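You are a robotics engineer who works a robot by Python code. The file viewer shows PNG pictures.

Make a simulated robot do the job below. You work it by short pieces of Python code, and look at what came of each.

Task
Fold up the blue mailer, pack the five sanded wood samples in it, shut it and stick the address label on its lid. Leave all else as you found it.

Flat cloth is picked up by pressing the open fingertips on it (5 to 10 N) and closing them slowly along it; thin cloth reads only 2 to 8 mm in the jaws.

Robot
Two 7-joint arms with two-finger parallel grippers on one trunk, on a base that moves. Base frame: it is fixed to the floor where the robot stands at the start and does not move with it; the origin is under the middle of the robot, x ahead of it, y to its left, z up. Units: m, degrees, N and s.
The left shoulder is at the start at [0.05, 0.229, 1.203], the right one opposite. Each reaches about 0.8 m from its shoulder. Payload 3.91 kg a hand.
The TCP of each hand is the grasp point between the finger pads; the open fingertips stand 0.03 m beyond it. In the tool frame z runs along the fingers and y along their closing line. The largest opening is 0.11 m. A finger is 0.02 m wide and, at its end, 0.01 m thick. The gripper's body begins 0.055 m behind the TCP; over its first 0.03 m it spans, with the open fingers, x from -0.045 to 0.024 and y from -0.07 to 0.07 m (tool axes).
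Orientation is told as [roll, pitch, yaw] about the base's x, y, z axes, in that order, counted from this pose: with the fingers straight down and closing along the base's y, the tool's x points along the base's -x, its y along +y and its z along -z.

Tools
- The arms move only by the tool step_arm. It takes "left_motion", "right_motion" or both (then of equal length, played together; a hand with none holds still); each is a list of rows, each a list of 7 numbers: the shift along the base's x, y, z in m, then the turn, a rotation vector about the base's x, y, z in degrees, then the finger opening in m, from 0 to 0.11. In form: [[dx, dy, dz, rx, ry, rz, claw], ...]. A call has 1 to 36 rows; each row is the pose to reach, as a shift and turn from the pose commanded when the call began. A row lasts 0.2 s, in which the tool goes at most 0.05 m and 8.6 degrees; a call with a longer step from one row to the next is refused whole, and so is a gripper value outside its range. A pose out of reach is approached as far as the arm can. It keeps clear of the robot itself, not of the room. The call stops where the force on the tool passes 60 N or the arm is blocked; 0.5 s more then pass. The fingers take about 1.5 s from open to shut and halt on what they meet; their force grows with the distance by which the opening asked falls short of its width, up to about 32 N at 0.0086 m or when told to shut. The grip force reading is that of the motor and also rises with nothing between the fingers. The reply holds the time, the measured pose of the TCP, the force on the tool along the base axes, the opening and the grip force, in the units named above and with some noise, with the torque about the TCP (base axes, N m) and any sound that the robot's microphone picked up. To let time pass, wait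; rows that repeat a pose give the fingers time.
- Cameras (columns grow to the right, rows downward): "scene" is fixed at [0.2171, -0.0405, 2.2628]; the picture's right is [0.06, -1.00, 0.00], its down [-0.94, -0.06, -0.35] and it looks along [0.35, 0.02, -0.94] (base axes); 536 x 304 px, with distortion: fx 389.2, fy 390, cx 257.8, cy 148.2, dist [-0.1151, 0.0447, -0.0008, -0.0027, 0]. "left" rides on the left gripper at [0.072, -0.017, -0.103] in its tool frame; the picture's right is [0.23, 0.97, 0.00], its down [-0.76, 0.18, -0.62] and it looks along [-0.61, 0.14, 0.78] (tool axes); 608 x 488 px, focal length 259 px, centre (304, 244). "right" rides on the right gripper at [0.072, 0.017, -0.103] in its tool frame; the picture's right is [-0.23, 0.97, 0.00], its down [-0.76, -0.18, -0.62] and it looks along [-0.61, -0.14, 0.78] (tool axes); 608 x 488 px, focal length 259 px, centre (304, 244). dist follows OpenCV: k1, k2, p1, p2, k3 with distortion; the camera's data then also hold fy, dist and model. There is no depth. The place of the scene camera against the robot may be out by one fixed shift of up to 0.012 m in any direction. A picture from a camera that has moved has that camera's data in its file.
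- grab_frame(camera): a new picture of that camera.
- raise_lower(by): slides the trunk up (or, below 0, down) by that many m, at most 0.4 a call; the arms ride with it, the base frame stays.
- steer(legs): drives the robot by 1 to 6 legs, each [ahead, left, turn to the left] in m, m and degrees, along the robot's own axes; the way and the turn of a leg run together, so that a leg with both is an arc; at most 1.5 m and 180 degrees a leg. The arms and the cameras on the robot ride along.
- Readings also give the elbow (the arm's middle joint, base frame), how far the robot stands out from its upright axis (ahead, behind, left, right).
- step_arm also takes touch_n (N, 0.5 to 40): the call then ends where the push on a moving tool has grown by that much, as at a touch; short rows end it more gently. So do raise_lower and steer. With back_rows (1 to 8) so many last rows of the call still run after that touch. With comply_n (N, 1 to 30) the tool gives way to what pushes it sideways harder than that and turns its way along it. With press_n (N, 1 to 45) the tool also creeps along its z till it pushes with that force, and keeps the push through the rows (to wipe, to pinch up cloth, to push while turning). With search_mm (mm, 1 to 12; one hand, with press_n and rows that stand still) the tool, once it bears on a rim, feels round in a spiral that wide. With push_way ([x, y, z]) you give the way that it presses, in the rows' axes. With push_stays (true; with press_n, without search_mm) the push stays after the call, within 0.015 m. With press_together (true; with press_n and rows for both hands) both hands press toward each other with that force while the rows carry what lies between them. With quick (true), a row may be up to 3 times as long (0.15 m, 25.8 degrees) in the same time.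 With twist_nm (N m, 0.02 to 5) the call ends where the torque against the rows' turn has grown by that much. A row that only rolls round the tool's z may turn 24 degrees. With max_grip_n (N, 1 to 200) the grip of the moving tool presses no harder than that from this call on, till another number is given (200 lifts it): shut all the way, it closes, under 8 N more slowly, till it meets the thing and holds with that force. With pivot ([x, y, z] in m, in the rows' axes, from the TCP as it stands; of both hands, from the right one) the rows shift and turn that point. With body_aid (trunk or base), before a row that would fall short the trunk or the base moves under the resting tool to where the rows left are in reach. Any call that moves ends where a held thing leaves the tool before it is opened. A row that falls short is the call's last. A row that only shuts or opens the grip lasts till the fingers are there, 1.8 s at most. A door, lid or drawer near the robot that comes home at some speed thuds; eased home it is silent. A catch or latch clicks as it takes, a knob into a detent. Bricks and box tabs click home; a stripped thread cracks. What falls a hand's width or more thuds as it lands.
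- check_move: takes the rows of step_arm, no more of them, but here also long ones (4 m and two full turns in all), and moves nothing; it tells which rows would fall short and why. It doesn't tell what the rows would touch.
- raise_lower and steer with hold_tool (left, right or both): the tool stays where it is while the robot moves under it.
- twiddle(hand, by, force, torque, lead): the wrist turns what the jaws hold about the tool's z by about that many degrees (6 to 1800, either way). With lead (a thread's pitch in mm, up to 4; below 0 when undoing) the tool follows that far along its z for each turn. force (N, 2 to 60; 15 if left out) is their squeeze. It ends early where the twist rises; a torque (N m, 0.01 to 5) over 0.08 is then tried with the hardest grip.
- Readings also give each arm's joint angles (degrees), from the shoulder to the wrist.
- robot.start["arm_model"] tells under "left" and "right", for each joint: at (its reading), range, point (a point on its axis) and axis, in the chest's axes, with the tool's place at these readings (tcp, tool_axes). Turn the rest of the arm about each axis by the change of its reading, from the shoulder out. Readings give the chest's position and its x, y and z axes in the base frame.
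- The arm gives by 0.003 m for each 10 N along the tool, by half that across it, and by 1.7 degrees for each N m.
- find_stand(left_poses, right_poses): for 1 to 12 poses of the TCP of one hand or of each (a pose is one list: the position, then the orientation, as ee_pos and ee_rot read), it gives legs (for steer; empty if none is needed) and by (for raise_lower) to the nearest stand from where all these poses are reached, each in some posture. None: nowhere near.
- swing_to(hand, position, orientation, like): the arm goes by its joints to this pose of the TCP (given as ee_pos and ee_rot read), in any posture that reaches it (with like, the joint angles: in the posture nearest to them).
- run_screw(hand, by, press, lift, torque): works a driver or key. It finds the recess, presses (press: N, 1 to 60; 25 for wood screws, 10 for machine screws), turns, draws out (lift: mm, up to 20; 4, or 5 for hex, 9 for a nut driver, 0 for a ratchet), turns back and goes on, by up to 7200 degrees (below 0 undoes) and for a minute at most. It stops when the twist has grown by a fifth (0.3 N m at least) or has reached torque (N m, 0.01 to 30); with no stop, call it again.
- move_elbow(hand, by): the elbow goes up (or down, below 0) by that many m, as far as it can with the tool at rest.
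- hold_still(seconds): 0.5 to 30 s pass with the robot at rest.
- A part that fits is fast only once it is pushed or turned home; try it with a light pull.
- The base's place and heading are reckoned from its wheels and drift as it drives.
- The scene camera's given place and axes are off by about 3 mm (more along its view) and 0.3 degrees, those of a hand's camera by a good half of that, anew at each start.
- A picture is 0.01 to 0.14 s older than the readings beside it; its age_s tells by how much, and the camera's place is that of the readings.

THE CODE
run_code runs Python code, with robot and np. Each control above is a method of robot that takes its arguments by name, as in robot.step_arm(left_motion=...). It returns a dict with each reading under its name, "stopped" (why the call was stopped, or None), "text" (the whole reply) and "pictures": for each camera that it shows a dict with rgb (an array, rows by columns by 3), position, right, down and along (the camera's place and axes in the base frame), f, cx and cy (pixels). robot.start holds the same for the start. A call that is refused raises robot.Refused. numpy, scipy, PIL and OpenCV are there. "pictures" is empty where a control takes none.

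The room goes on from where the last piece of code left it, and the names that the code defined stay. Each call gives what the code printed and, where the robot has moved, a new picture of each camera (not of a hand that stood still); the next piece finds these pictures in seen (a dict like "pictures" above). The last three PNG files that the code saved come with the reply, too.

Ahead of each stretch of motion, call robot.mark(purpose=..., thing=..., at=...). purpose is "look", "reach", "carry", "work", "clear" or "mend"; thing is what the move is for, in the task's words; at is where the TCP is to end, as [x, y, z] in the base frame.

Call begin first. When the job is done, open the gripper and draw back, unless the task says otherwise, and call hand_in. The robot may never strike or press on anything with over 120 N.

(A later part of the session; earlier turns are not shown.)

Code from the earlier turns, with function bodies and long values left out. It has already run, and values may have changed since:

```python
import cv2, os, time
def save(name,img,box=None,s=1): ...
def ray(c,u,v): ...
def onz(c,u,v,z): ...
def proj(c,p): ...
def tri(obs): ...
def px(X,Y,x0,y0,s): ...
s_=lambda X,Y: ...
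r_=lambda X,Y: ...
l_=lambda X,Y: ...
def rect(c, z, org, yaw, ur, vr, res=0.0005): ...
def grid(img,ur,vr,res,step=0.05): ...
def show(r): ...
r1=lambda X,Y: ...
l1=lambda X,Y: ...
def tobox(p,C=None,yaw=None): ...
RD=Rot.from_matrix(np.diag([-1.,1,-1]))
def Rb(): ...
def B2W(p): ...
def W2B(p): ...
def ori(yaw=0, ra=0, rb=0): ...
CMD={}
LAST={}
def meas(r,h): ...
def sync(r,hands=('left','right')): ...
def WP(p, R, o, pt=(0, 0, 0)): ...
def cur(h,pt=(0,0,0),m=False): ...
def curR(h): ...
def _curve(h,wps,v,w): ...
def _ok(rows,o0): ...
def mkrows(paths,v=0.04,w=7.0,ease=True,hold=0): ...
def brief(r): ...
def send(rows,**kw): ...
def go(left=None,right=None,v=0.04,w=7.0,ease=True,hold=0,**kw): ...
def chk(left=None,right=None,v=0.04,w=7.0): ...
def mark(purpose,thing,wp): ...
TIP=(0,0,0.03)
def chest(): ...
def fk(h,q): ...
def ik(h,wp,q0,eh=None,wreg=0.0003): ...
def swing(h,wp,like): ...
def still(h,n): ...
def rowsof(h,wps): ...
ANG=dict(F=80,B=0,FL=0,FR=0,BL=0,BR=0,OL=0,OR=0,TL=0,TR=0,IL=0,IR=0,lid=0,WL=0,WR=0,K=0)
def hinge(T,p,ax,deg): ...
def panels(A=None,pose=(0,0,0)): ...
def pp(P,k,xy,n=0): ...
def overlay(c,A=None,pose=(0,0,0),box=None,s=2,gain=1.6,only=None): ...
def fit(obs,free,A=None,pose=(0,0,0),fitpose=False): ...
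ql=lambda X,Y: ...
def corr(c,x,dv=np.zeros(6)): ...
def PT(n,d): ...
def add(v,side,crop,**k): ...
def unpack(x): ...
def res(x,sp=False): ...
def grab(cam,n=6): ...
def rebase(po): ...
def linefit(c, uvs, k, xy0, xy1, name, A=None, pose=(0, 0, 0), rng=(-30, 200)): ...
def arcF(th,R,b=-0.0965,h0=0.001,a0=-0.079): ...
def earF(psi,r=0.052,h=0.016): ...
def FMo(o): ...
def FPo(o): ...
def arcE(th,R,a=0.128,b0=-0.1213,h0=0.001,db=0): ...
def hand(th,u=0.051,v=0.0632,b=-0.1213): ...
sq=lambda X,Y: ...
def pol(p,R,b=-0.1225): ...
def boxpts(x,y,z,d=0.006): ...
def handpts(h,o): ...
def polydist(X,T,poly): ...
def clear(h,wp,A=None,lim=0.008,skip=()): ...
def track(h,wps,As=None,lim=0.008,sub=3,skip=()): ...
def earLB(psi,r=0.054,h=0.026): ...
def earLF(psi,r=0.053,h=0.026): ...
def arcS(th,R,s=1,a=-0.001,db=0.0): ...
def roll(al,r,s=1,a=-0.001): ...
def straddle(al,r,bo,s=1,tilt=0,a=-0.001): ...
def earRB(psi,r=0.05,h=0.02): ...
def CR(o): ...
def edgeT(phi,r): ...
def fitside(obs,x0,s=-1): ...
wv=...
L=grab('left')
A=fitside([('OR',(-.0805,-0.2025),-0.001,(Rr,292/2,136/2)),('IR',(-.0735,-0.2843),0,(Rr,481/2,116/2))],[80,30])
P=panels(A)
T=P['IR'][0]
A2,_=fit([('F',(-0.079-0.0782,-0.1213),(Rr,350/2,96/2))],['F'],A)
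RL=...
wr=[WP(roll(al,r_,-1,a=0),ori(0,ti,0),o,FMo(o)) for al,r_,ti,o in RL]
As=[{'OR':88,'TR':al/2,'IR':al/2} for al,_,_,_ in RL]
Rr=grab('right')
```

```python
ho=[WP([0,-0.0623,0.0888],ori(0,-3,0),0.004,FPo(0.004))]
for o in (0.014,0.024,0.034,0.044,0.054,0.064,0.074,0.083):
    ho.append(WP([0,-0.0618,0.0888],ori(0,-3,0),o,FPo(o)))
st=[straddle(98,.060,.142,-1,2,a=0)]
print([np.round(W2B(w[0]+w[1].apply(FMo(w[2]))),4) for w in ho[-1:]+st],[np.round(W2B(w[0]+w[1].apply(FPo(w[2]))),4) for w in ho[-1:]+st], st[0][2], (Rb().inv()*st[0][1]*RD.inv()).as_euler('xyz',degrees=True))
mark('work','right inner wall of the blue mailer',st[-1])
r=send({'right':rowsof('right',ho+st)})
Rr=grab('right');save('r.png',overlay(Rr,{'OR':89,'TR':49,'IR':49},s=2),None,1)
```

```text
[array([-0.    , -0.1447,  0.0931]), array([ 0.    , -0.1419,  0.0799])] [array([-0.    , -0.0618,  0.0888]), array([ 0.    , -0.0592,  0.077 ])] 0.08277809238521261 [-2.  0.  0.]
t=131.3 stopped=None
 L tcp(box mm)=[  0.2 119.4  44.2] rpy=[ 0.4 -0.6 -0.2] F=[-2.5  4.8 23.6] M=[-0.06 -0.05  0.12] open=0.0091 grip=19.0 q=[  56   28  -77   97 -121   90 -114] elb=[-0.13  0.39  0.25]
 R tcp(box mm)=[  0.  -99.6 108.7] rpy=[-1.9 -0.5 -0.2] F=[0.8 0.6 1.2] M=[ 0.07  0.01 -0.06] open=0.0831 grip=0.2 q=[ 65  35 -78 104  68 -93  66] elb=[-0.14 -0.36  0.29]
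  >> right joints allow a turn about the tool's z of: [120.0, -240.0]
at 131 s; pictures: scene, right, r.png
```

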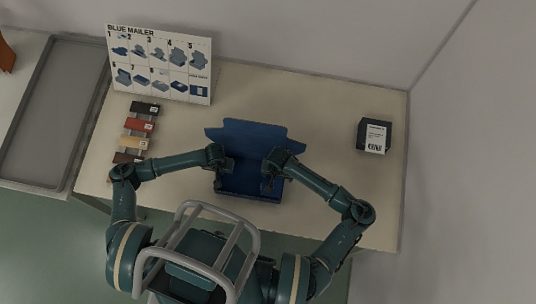

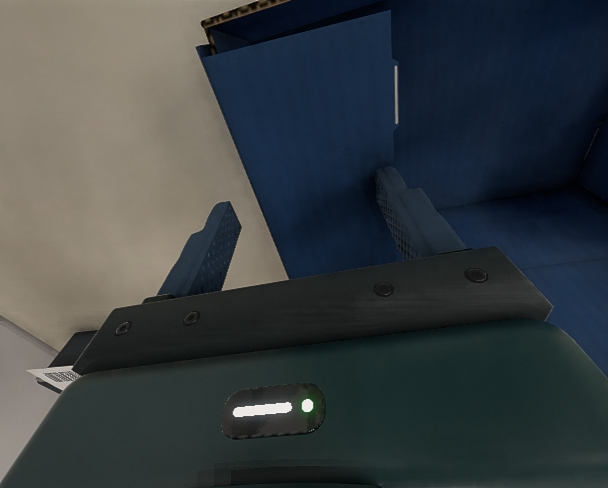

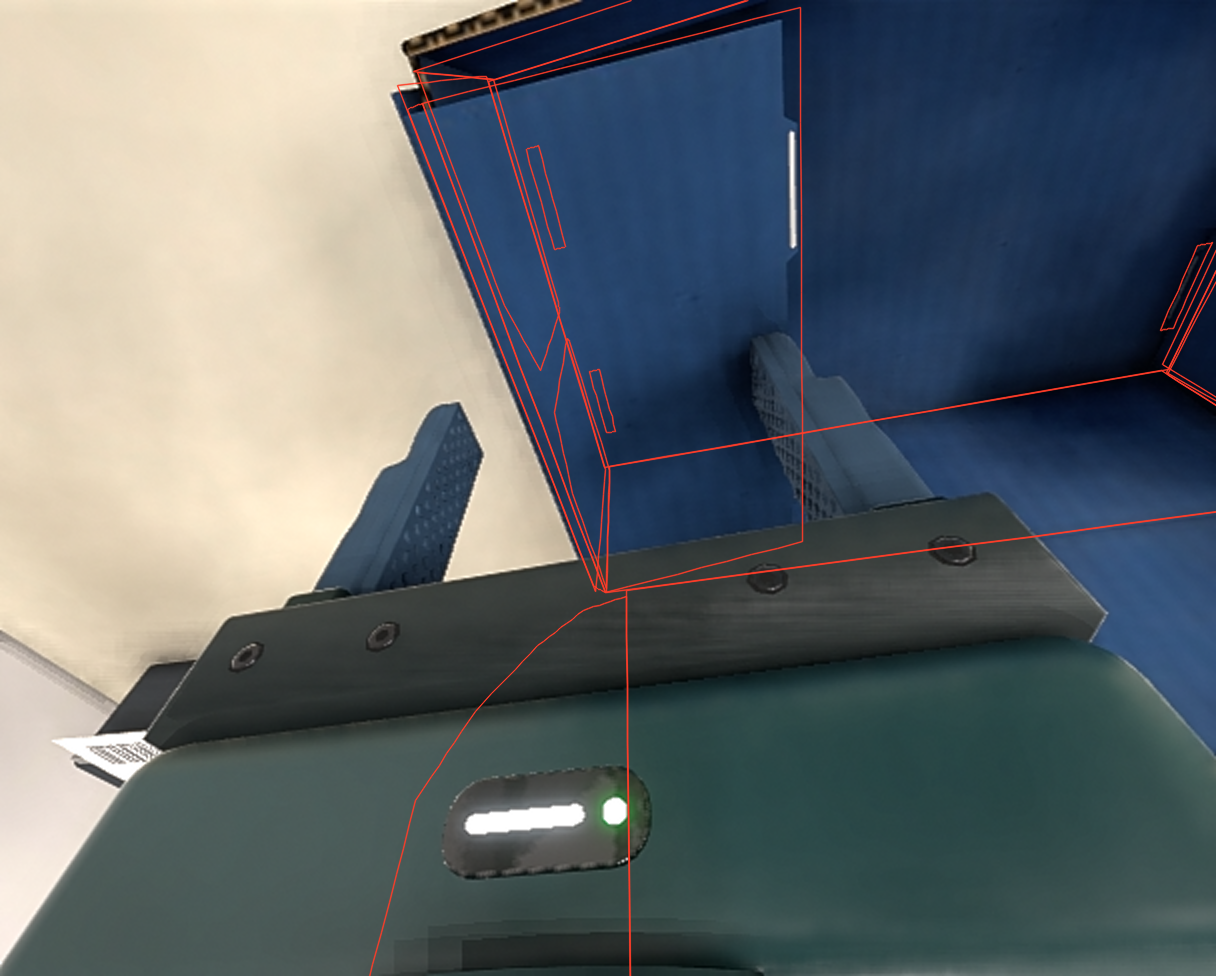

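```python
st=[straddle(al,r_,bo,-1,ti,a=0) for al,r_,bo,ti in [(110,.060,.134,1),(123,.060,.131,0),(136,.060,.130,0),(148,.060,.129,0),(160,.060,.129,0)]]
As=[{'OR':89,'TR':al/2,'IR':al/2} for al in (110,123,136,148,160)]
track('right',st,As,lim=0.004)
mark('work','right inner wall of the blue mailer',st[-1])
r=go(None,st,v=0.008,max_grip_n=200)
Rr=grab('right');save('r.png',overlay(Rr,{'OR':89,'TR':80,'IR':80},s=2,gain=2.2),None,1)
```

```text
0 [ 64  34 -79 102  68 -91  65]  0.7:f-/IR 0 | 1.0:f+/IR 0
1 [ 63  35 -80 102  67 -89  64]  0.3:f+/IR 0 | 0.7:f+/IR 0 | 1.0:f+/IR 1
2 [ 61  35 -79 101  66 -88  63]  0.3:f+/IR 1 | 0.7:f+/IR 1 | 1.0:f+/IR 1
3 [ 60  35 -79 100  65 -87  62]  0.3:f+/IR 1 | 0.7:f+/IR 1 | 1.0:f+/IR 1,f-/OR 4,f-/TR 4
4 [ 59  36 -79 100  64 -87  61]  0.3:f+/IR 1,f-/OR 4,f-/TR 4 | 0.7:f+/IR 1,f-/OR 4 | 1.0:f+/IR 1,f-/OR 4,f-/TR 4
t=133.6 stopped=None
 L tcp(box mm)=[  0.2 119.4  44.2] rpy=[ 0.4 -0.6 -0.2] F=[-2.5  5.  23.8] M=[-0.06 -0.01  0.15] open=0.0091 grip=18.9 q=[  56   28  -77   97 -121   90 -114] elb=[-0.13  0.39  0.25]
 R tcp(box mm)=[   0.4 -111.3   54.7] rpy=[ 0.4 -0.1 -0. ] F=[2.  1.6 2.2] M=[ 0.1  -0.07 -0.03] open=0.0334 grip=1.4 q=[ 60  36 -80 100  65 -86  62] elb=[-0.16 -0.37  0.27]
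  >> right joints allow a turn about the tool's z of: [140.0, -240.0]
at 134 s; pictures: scene, right, r.png
```

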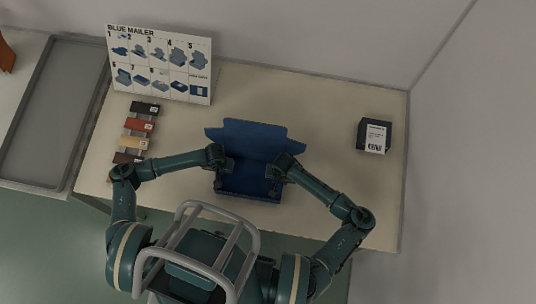

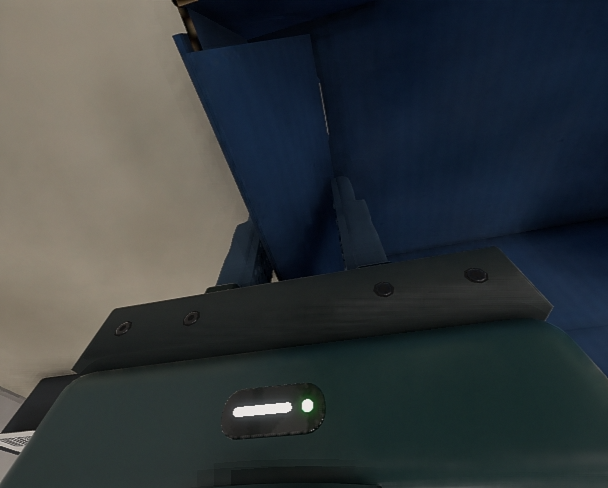

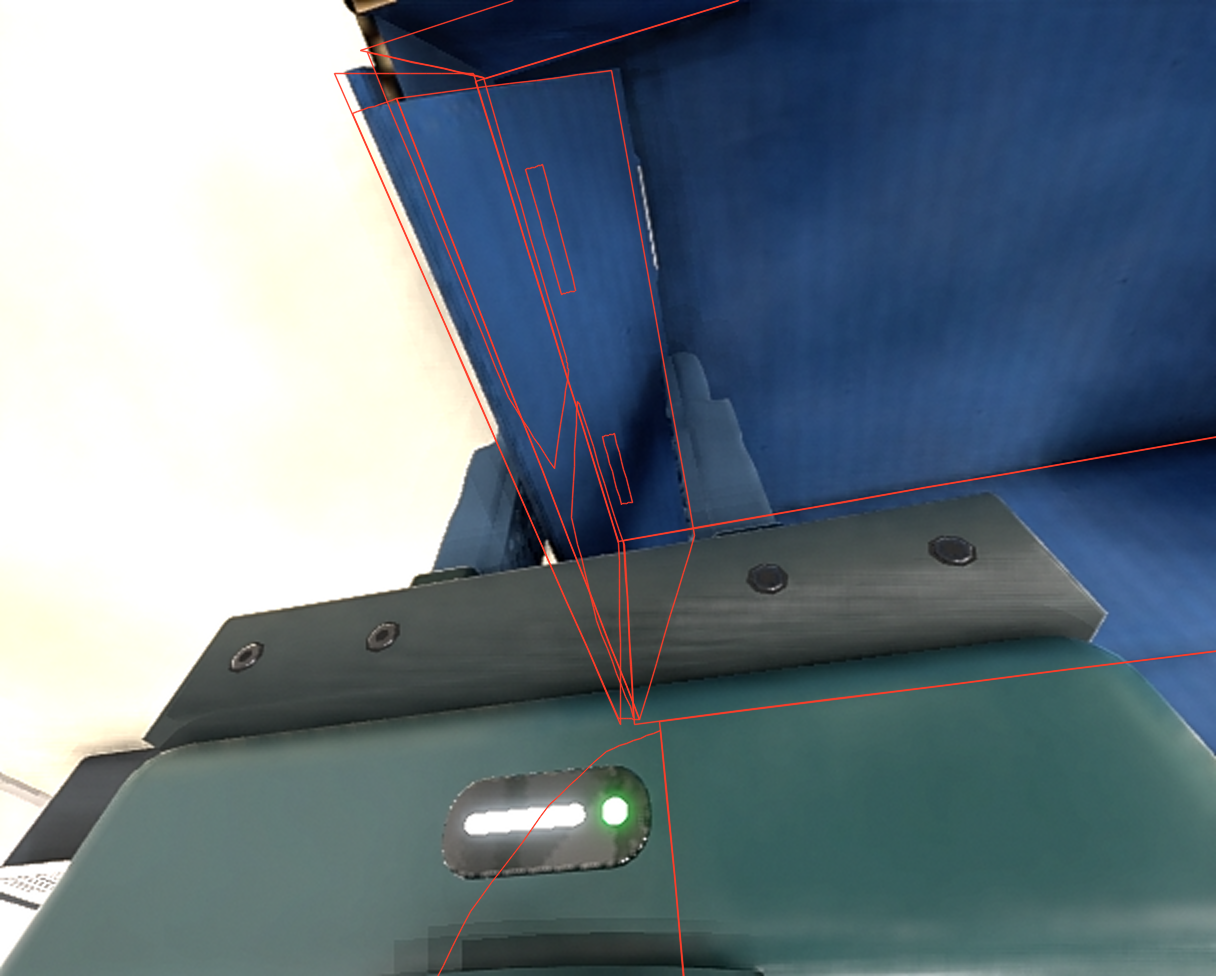

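```python
pz=[straddle(170,.060,.1275,-1,0,a=0),WP([0,-0.120,0.021],ori(0,0,0),0.011,TIP),WP([0,-0.120,0.020],ori(0,0,0),0.004,TIP)]
print(pz[0][2])
mark('work','right inner wall of the blue mailer',pz[-1])
r=send({'right':rowsof('right',[straddle(165,.060,.128,-1,0,a=0)]+pz+pz[-1:])})
Rr=grab('right');save('r.png',overlay(Rr,{'OR':90,'TR':90,'IR':90},s=2,gain=2.2),None,1)
```

```text
0.021974025746337222
t=134.7 stopped=None
 L tcp(box mm)=[  0.2 119.2  44.1] rpy=[ 0.4 -0.6 -0.3] F=[-1.3  4.9 21.8] M=[-0.04 -0.    0.09] open=0.0091 grip=18.7 q=[  56   28  -77   97 -121   90 -114] elb=[-0.13  0.39  0.25]
 R tcp(box mm)=[  -0.  -121.9   49.2] rpy=[-0.1 -0.2  0.1] F=[ 1.1 -0.1  2.2] M=[ 0.    0.05 -0.04] open=0.0096 grip=15.5 q=[ 59  37 -80 100  64 -85  60] elb=[-0.16 -0.37  0.27]
  >> right joints allow a turn about the tool's z of: [140.0, -240.0]
at 135 s; pictures: scene, right, r.png
```

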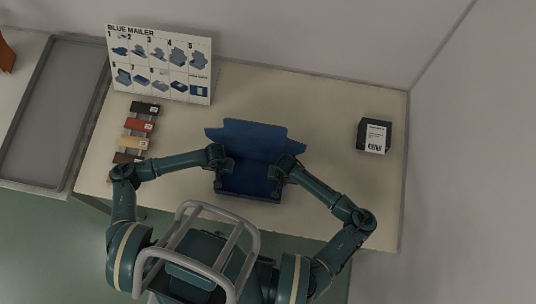

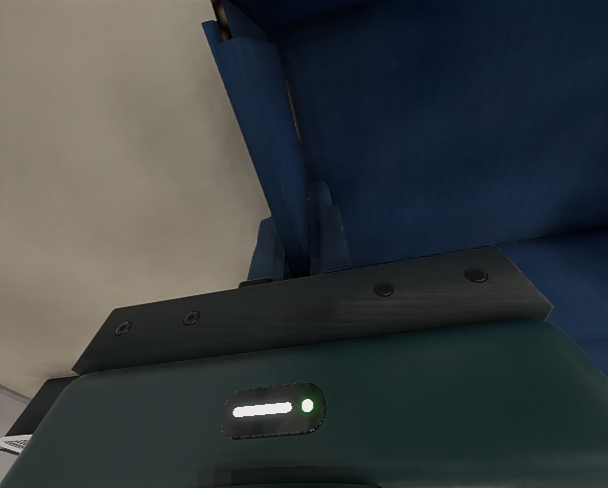

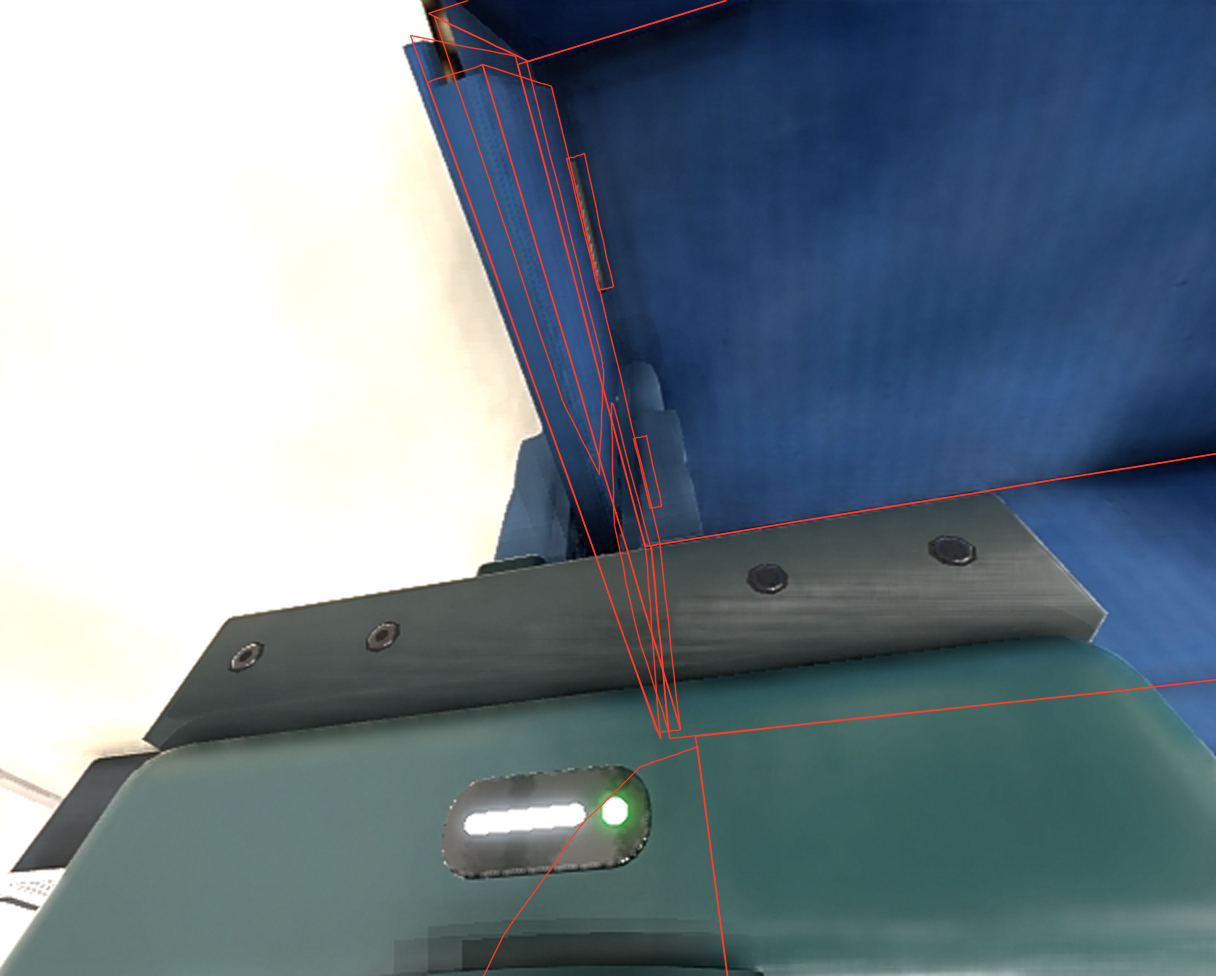

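```python
CMD['right'][2]=0.0008
Rcmd0=[CMD['right'][0].copy(),CMD['right'][1],0.0008]
mark('work','right inner wall of the blue mailer',WP([0,-0.120,0.016],ori(0,0,0),0.004,TIP))
r=send(still('right',7),press_n=33)
Rr=grab('right');save('r.png',overlay(Rr,{'OR':90,'TR':90,'IR':90},s=2,gain=2.2),None,1)
```

```text
t=137.7 stopped=None
 L tcp(box mm)=[  0.3 119.2  44.1] rpy=[ 0.4 -0.6 -0.2] F=[ 1.7  3.1 21.1] M=[-0.04  0.13  0.07] open=0.0091 grip=18.5 q=[  56   28  -77   96 -121   90 -114] elb=[-0.13  0.38  0.25]
 R tcp(box mm)=[   1.6 -121.3   42.3] rpy=[-0.2 -0.8 -0. ] F=[-7.  -6.5 28.7] M=[-0.15  0.05  0.03] open=0.0090 grip=22.7 q=[ 58  37 -80  99  63 -84  60] elb=[-0.16 -0.37  0.27]
  >> left_mean force: [1.7, 2.65, 21.28]
  >> right_mean force: [-7.15, -6.05, 29.26]
  >> right joints allow a turn about the tool's z of: [160.0, -240.0]
at 138 s; pictures: scene, right, r.png
```

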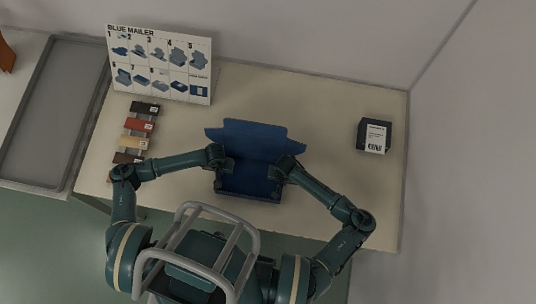

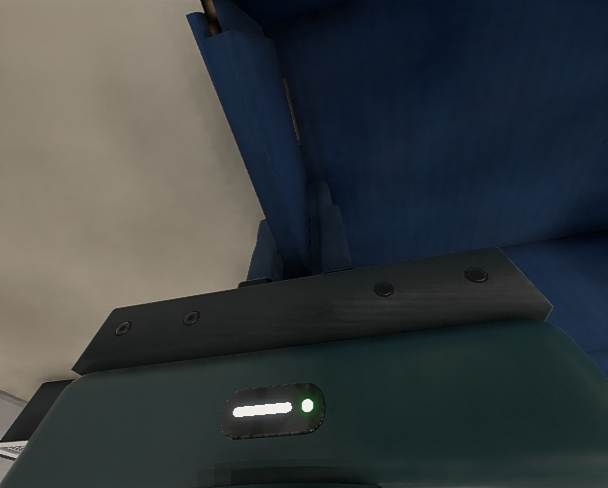

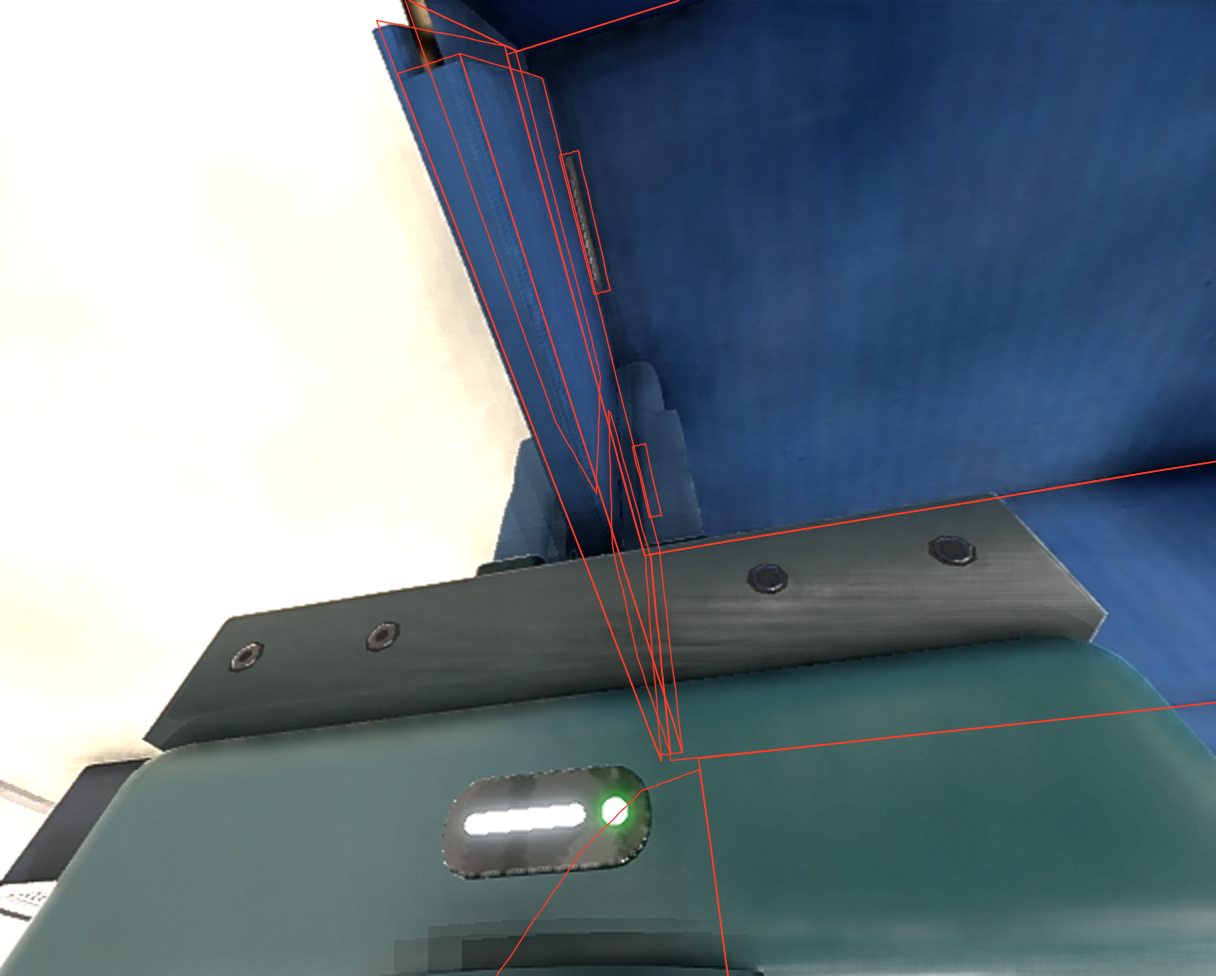

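```python
print(r['text'])
Rr=grab('right',12);L=grab('left',12)
a=cv2.resize(np.clip(Rr['rgb'][0:200,170:350]*3.2,0,255),None,fx=4,fy=4,interpolation=cv2.INTER_CUBIC)
b=cv2.resize(np.clip(L['rgb'][0:200,270:450]*3.2,0,255),None,fx=4,fy=4,interpolation=cv2.INTER_CUBIC)
save('r.png',np.hstack([a,b[:,::-1]]))
S=grab('scene',10);save('s.png',overlay(S,{'OR':90,'TR':90,'IR':90},box=(190,100,330,220),s=7,gain=2),None,1)
```

```text
clock: 137.7
left_ee_pos: [0.6401, 0.1278, 0.8431]
left_ee_rot: [0.4, -0.6, -6.5]
left_force: [2.0, 2.9, 21.1]
left_mean force: [1.7, 2.65, 21.28]
left_moment: [-0.03, 0.13, 0.07]
left_opening: 0.0091
left_grasp_force: 18.5
left_joint angles: [55.5, 27.7, -76.8, 96.3, -120.9, 89.6, -114.0]
left_elbow: [0.5345, 0.4056, 1.0446]
right_ee_pos: [0.6152, -0.1114, 0.8413]
right_ee_rot: [-0.2, -0.8, -6.3]
right_force: [-7.7, -5.7, 28.7]
right_mean force: [-7.15, -6.05, 29.26]
right_moment: [-0.14, 0.07, 0.03]
right_opening: 0.009
right_grasp_force: 22.7
right_joint angles: [58.3, 36.9, -80.2, 99.0, 63.1, -84.1, 60.2]
right_elbow: [0.4256, -0.3399, 1.0674]
right joints allow a turn about the tool's z of: [160.0, -240.0]
trunk travel left (down, up): [-0.423, 0.08]
robot x, y, heading: [0.206, 0.0931, -7.4]
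stands out: [0.476, 0.295, 0.42, 0.464]
chest position: [0.2026, 0.0903, 1.2013]
chest axes: [[0.9919, -0.127, 0.0039], [0.127, 0.9919, -0.0001], [-0.0039, 0.0006, 1.0]]
at 138 s; pictures: r.png, s.png
```

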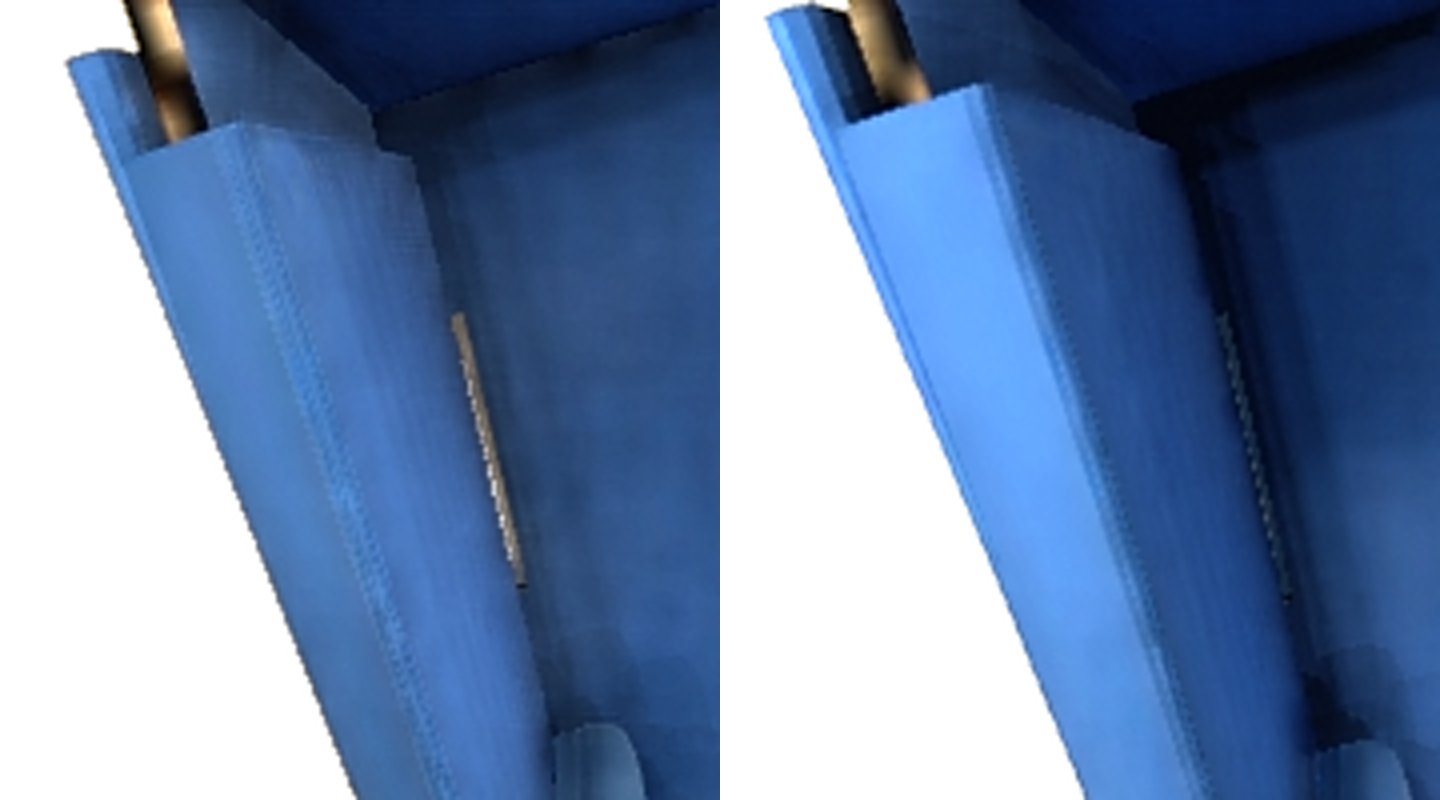

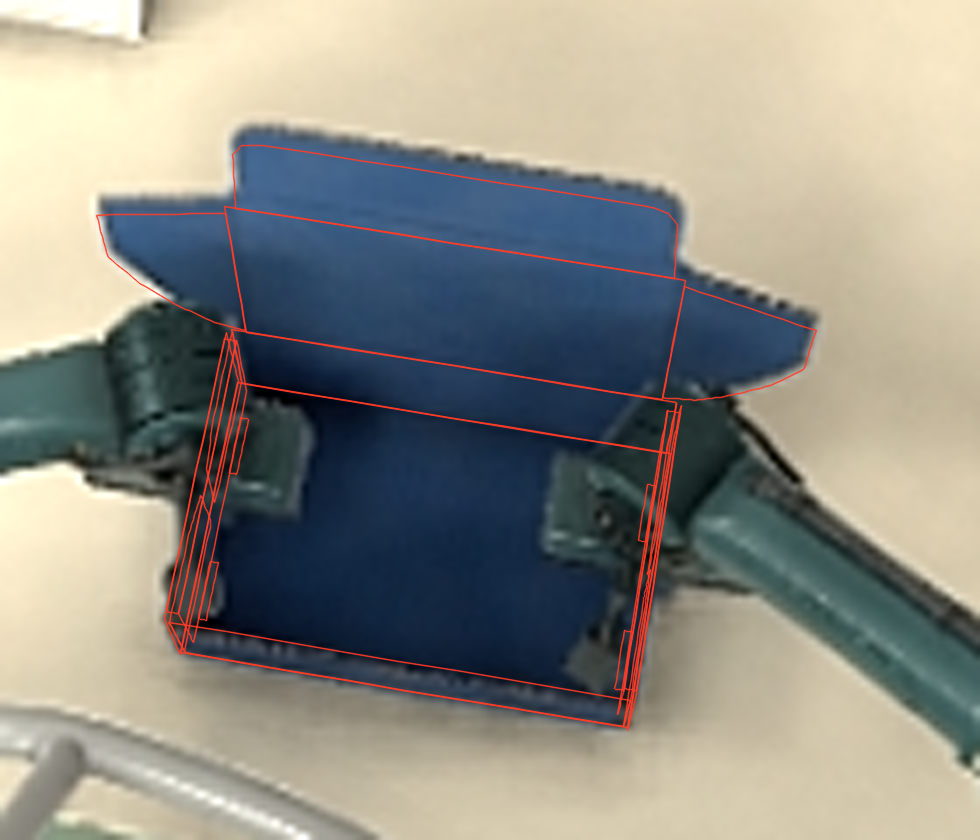

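```python
print([k for k in robot.start.keys()])
def crop(c,box,s,g): 
    x0,y0,x1,y1=box;return cv2.resize(np.clip(c['rgb'][y0:y1,x0:x1]*g,0,255),None,fx=s,fy=s,interpolation=cv2.INTER_CUBIC)
Rr=grab('right',24);L=grab('left',24)
a=crop(Rr,(180,0,290,60),10,3.5);b=crop(L,(340,0,450,60),10,2.6)[:,::-1]
save('r.png',np.vstack([a,b]))
a=crop(Rr,(265,65,325,160),10,3.5);b=crop(L,(283,65,343,160),10,5)[:,::-1]
save('r2.png',np.hstack([a,b]))
print(W2B(Rr['position']),W2B(L['position']))
```

```text
['stopped', 'text', 'clock', 'left_ee_pos', 'left_ee_rot', 'left_force', 'left_moment', 'left_opening', 'left_grasp_force', 'left_joint angles', 'left_elbow', 'right_ee_pos', 'right_ee_rot', 'right_force', 'right_moment', 'right_opening', 'right_grasp_force', 'right_joint angles', 'right_elbow', 'trunk travel left (down, up)', 'robot x, y, heading', 'stands out', 'chest position', 'chest axes', 'pictures', 'arm_model']
[-0.0724 -0.1038  0.1453] [-0.0721  0.1026  0.14  ]
at 138 s; pictures: r.png, r2.png
```

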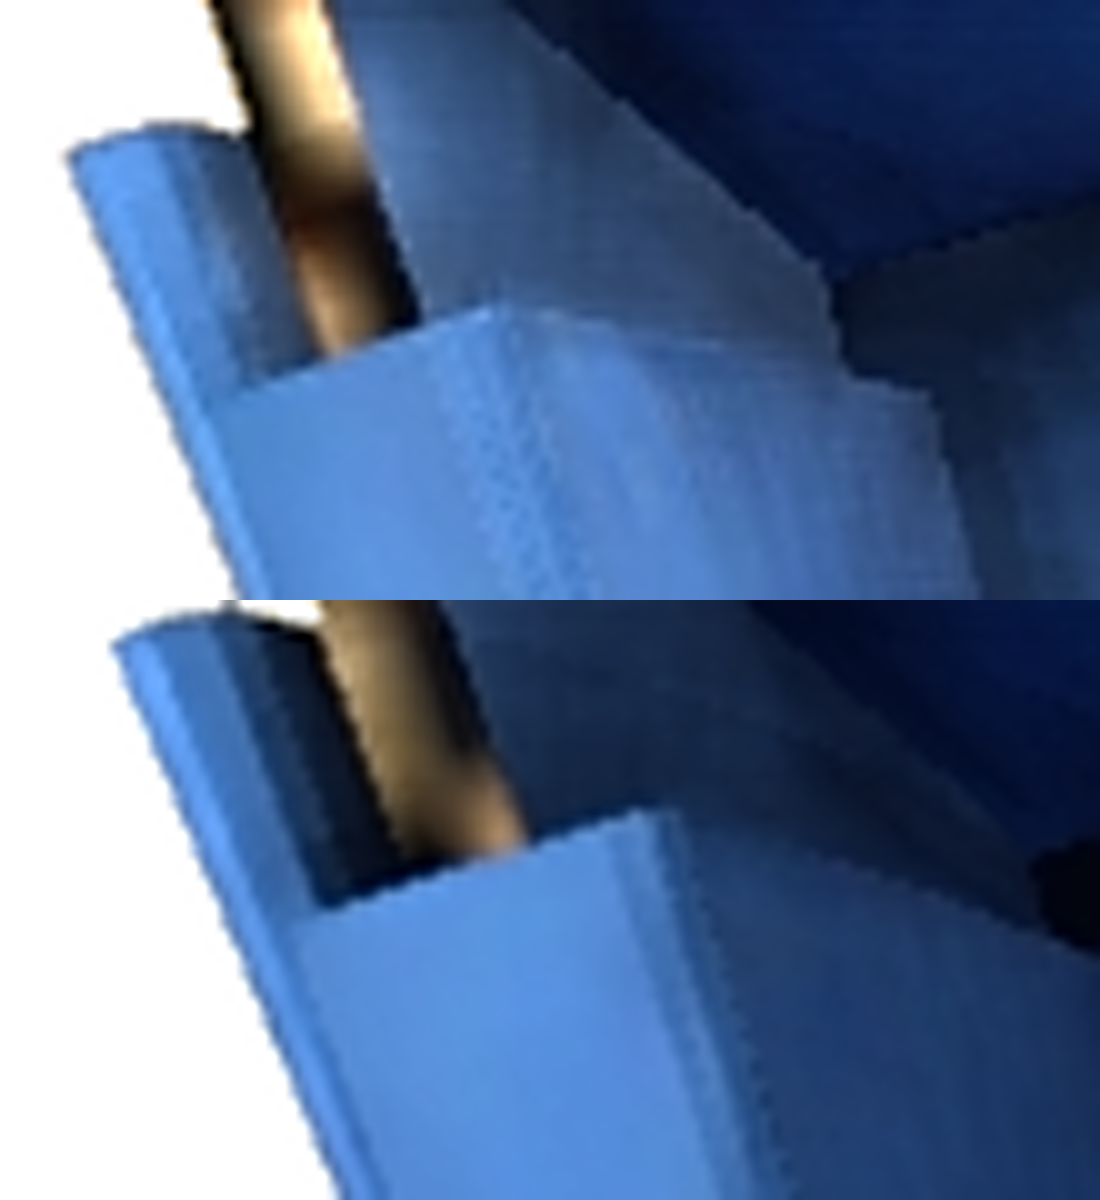

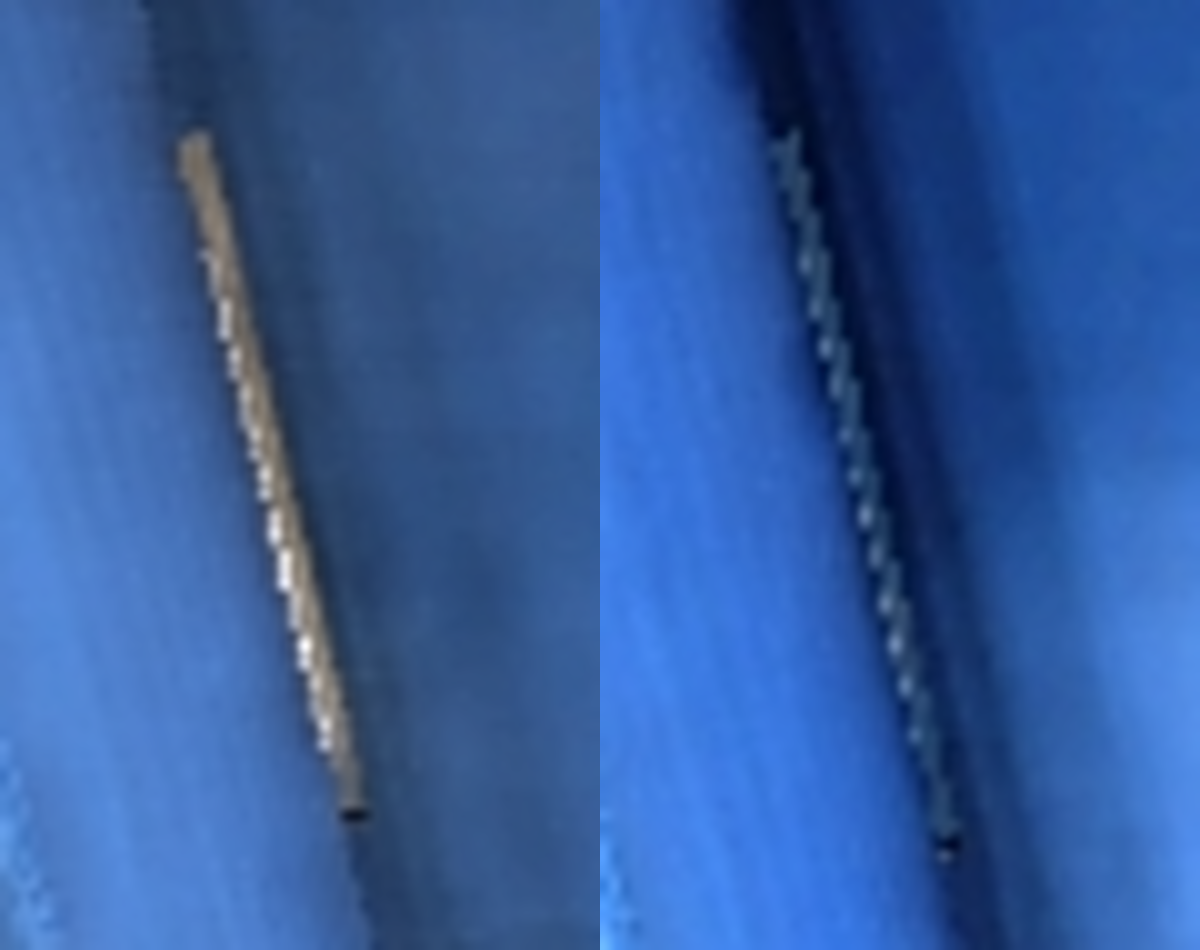

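```python
mark('work','right inner wall of the blue mailer',WP([0,-0.1213,0.008],ori(0,0,0),0.004,TIP))
def dz(h,d,o,n=1,da=0,db=0):
    v=Rb().apply([da,db,d]);return np.array([np.r_[v*(i+1)/n,0,0,0,o] for i in range(n)])
x=dz('right',-0.002,0.0042,2,da=-0.001,db=-0.001);x=np.vstack([x,x[-1:],x[-1:]])
r=send({'right':x})
Rr=grab('right',12)
save('r.png',np.hstack([crop(Rr,(170,0,350,200),4,3.2)]))
```

```text
t=138.5 stopped=None
 L tcp(box mm)=[ -0.1 119.9  43. ] rpy=[ 0.4 -0.6 -0.2] F=[ 0.6  2.1 20.9] M=[0.01 0.07 0.09] open=0.0091 grip=19.1 q=[  56   28  -77   96 -121   90 -114] elb=[-0.13  0.38  0.25]
 R tcp(box mm)=[   2.5 -120.3   38.9] rpy=[ 0.1 -1.   0.1] F=[-2.7 -2.2 23.7] M=[-0.26  0.04  0.02] open=0.0089 grip=18.4 q=[ 58  37 -80  99  63 -84  60] elb=[-0.16 -0.37  0.27]
  >> left_mean force: [0.74, 2.5, 20.51]
  >> right_mean force: [-3.1, -2.97, 24.31]
  >> right joints allow a turn about the tool's z of: [160.0, -240.0]
at 139 s; pictures: scene, right, r.png
```

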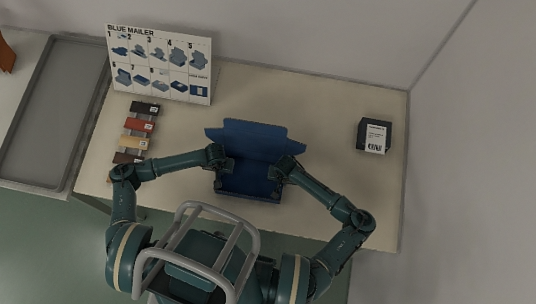

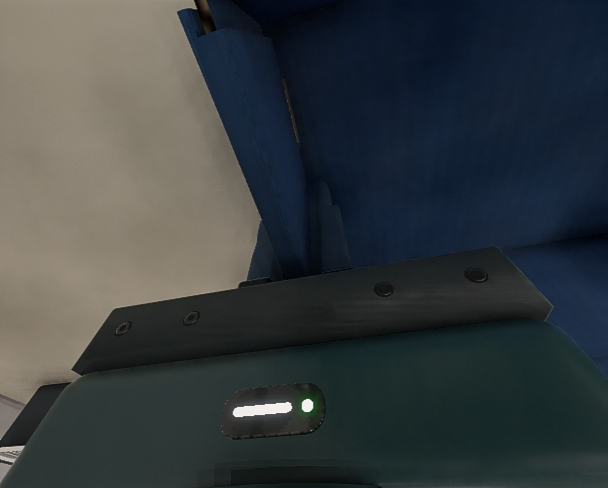

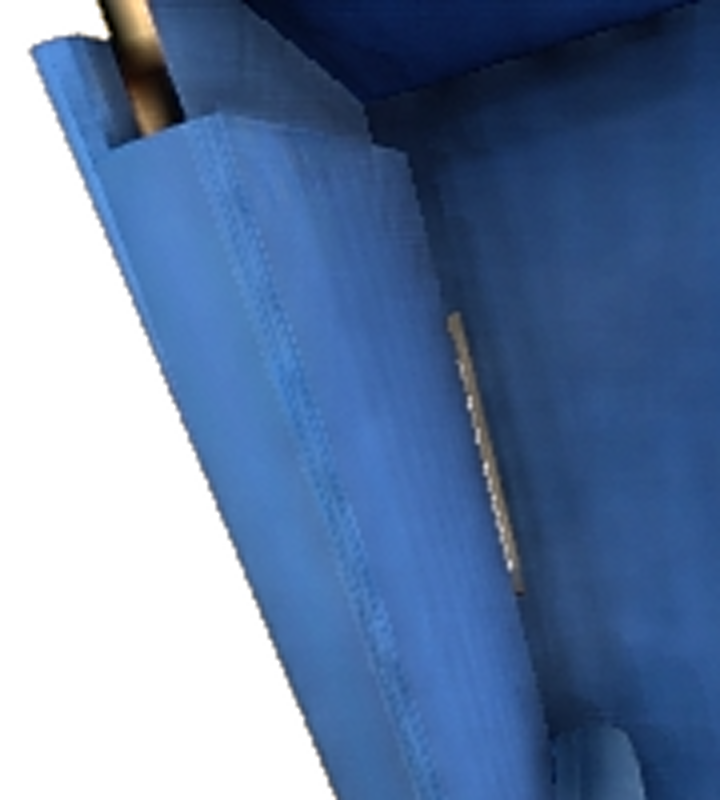

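```python
x=dz('right',0.0,0.0078,1);x=np.vstack([x,x[-1:],x[-1:]])
r=send({'right':x})
Rr=grab('right',12)
save('r.png',np.hstack([crop(Rr,(170,0,350,200),4,3.2)]))
```

```text
t=139.7 stopped=None
 L tcp(box mm)=[  0.  119.8  42.9] rpy=[ 0.4 -0.6 -0.2] F=[-0.7  3.3 22.6] M=[-0.03 -0.03  0.18] open=0.0091 grip=18.8 q=[  56   28  -77   97 -121   90 -114] elb=[-0.13  0.39  0.24]
 R tcp(box mm)=[   2.2 -120.7   38.8] rpy=[ 0.  -1.   0.2] F=[-0.4  0.3 -0.7] M=[-0.04  0.09  0.02] open=0.0091 grip=4.5 q=[ 58  37 -80  99  62 -84  60] elb=[-0.16 -0.37  0.27]
  >> left_mean force: [-1.18, 3.6, 21.24]
  >> right_mean force: [-0.75, 0.02, -0.08]
  >> right joints allow a turn about the tool's z of: [150.0, -240.0]
at 140 s; pictures: scene, r.png
```

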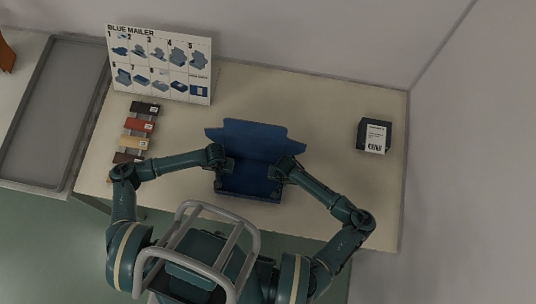

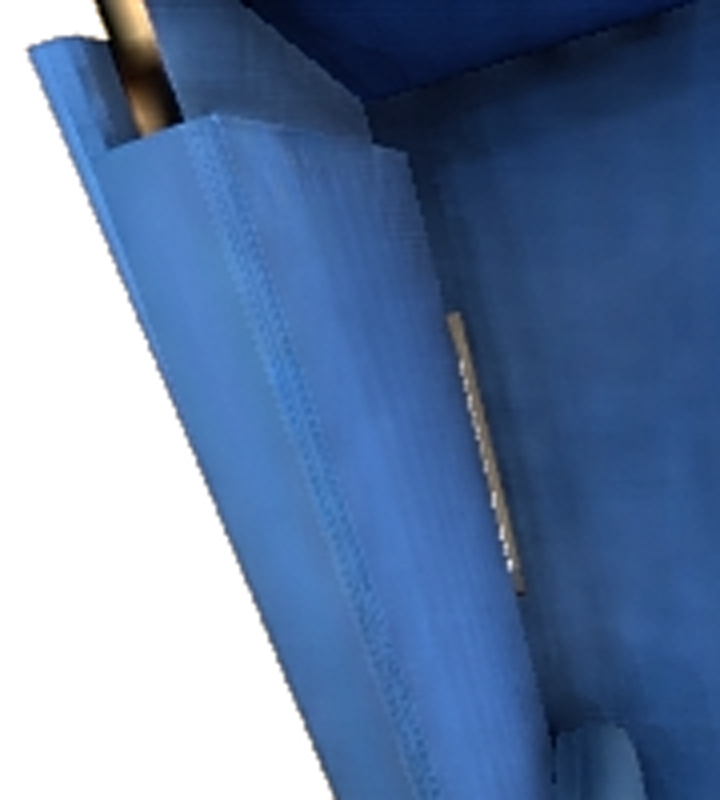

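```python
sync(LAST['r'],['right'])
PB=(0.024,0,-0.055)
o=0.0078
wp_=[WP([0.004,-0.1207,0.0125],ori(0,0,-9),o,(0,0,0.03)),WP([-0.047,-0.1207,0.0885],ori(0,0,-24),o,PB)]
print([np.round(W2B(w[0]+w[1].apply((0.01,0,0.03))),4) for w in wp_],[np.round(W2B(w[0]+w[1].apply(PB)),4) for w in wp_])
track('right',wp_,[{'OR':90,'TR':90,'IR':90,'F':85}]*2,lim=0.012,skip=('OR','IR','FR','BR'))
mark('work','top of the right side wall of the blue mailer',WP([-0.047,-0.1207,0.081],ori(0,0,-24),o,PB))
r=go(None,wp_,v=0.02,w=7)
Rr=grab('right',8)
save('r.png',overlay(Rr,{'OR':90,'TR':90,'IR':90,'F':85},s=2,gain=2.2))
```

```text
[array([-0.0059, -0.1207,  0.0109]), array([ 0.0004, -0.1207,  0.0165])] [array([-0.033 , -0.1207,  0.0927]), array([-0.047 , -0.1207,  0.0885])]
0 [ 57  39 -81 106  54 -81  65]  0.3:f+/table 9,f+/base 8,f-/table 9,f-/base 8 | 0.7:f+/table 10,f+/base 9,f-/table 10,f-/base 9 | 1.0:f+/table 11,f+/base 9,f+/TR 0,f-/table 11,f-/base 9,f-/TR 1
1 [ 53  43 -83 115  35 -77  75]  0.3:f+/base 11,f+/TR 0,f-/base 11,f-/TR 1,body/TR 11 | 0.7:f+/TR 0,f-/TR 1,body/TR 10 | 1.0:f+/TR 0,f-/TR 1,body/TR 8
t=141.0 stopped=None
 L tcp(box mm)=[  0.1 119.4  42.9] rpy=[ 0.5 -0.5 -0.4] F=[-1.3  2.6 23.1] M=[-0.03 -0.01  0.04] open=0.0091 grip=18.8 q=[  56   28  -77   97 -121   90 -114] elb=[-0.14  0.39  0.25]
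 R tcp(box mm)=[  -3.1 -121.5   39.9] rpy=[  0.3 -21.7  -0.3] F=[ 3.7 -1.8  8.1] M=[-0.18  0.97 -0.08] open=0.0095 grip=5.0 q=[ 53  43 -83 113  37 -77  74] elb=[-0.19 -0.39  0.26]
  >> right joints allow a turn about the tool's z of: [160.0, -290.0]
at 141 s; pictures: scene, right, r.png
```

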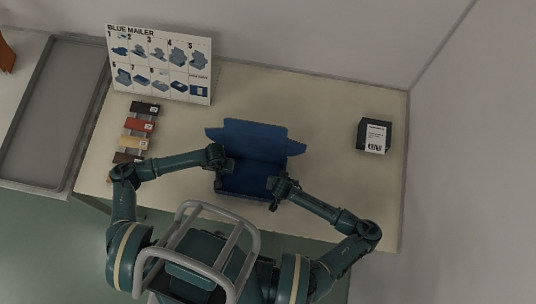

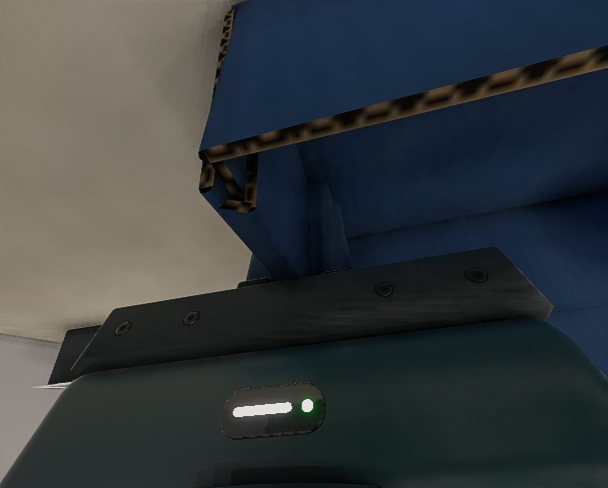

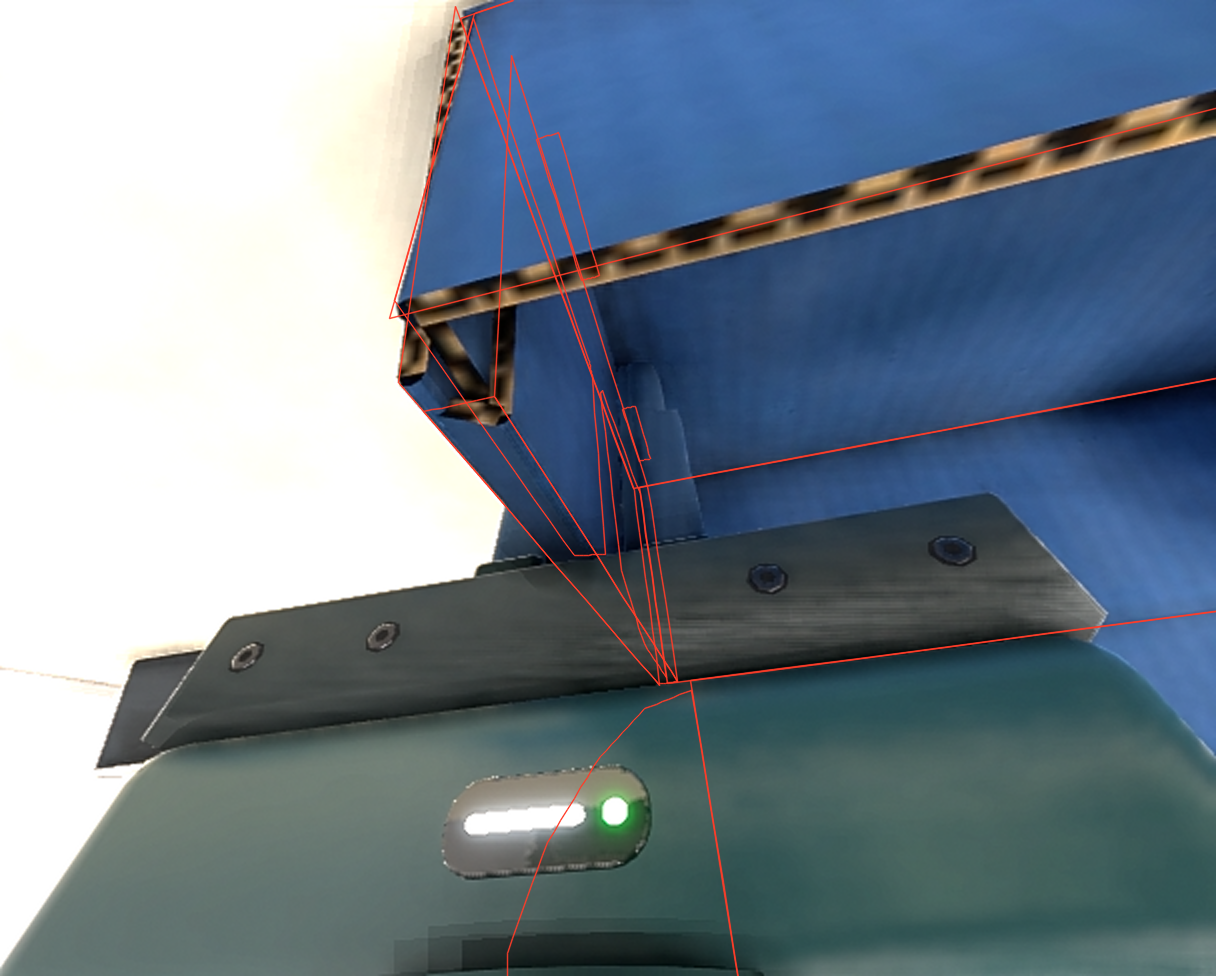

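```python
print(cur('right',PB,True),cur('right',(0.01,0,0.03),True))
mark('work','top of the right side wall of the blue mailer',WP([-0.045,-0.1207,0.080],ori(0,0,-22),o,PB))
r=send(still('right',6),press_n=24,push_way=[0,0,-1])
print(cur('right',PB,True),cur('right',(0.01,0,0.03),True))
Rr=grab('right',8)
save('r.png',overlay(Rr,{'OR':90,'TR':90,'IR':90,'F':85},box=(170,100,370,300),s=5,gain=2.5))
```

```text
[-0.0457 -0.1215  0.0821] [-0.0013 -0.1213  0.0083]
t=142.4 stopped=None
 L tcp(box mm)=[  0.1 119.4  42.9] rpy=[ 0.5 -0.5 -0.4] F=[-0.1  2.  21.6] M=[-0.03  0.03  0.05] open=0.0091 grip=19.4 q=[  56   28  -77   96 -121   90 -114] elb=[-0.14  0.39  0.25]
 R tcp(box mm)=[  -1.1 -121.1   38. ] rpy=[  0.4 -22.5  -0.6] F=[ 3.2 -4.7 21.6] M=[-0.17  0.91 -0.16] open=0.0095 grip=6.1 q=[ 52  43 -83 113  36 -76  74] elb=[-0.19 -0.39  0.26]
  >> left_mean force: [0.12, 2.25, 21.13]
  >> right_mean force: [2.48, -4.12, 20.76]
  >> right joints allow a turn about the tool's z of: [160.0, -290.0]
  >> heard: click, click
[-0.0443 -0.121   0.0796] [ 0.0011 -0.1209  0.0065]
at 142 s; pictures: scene, r.png
```

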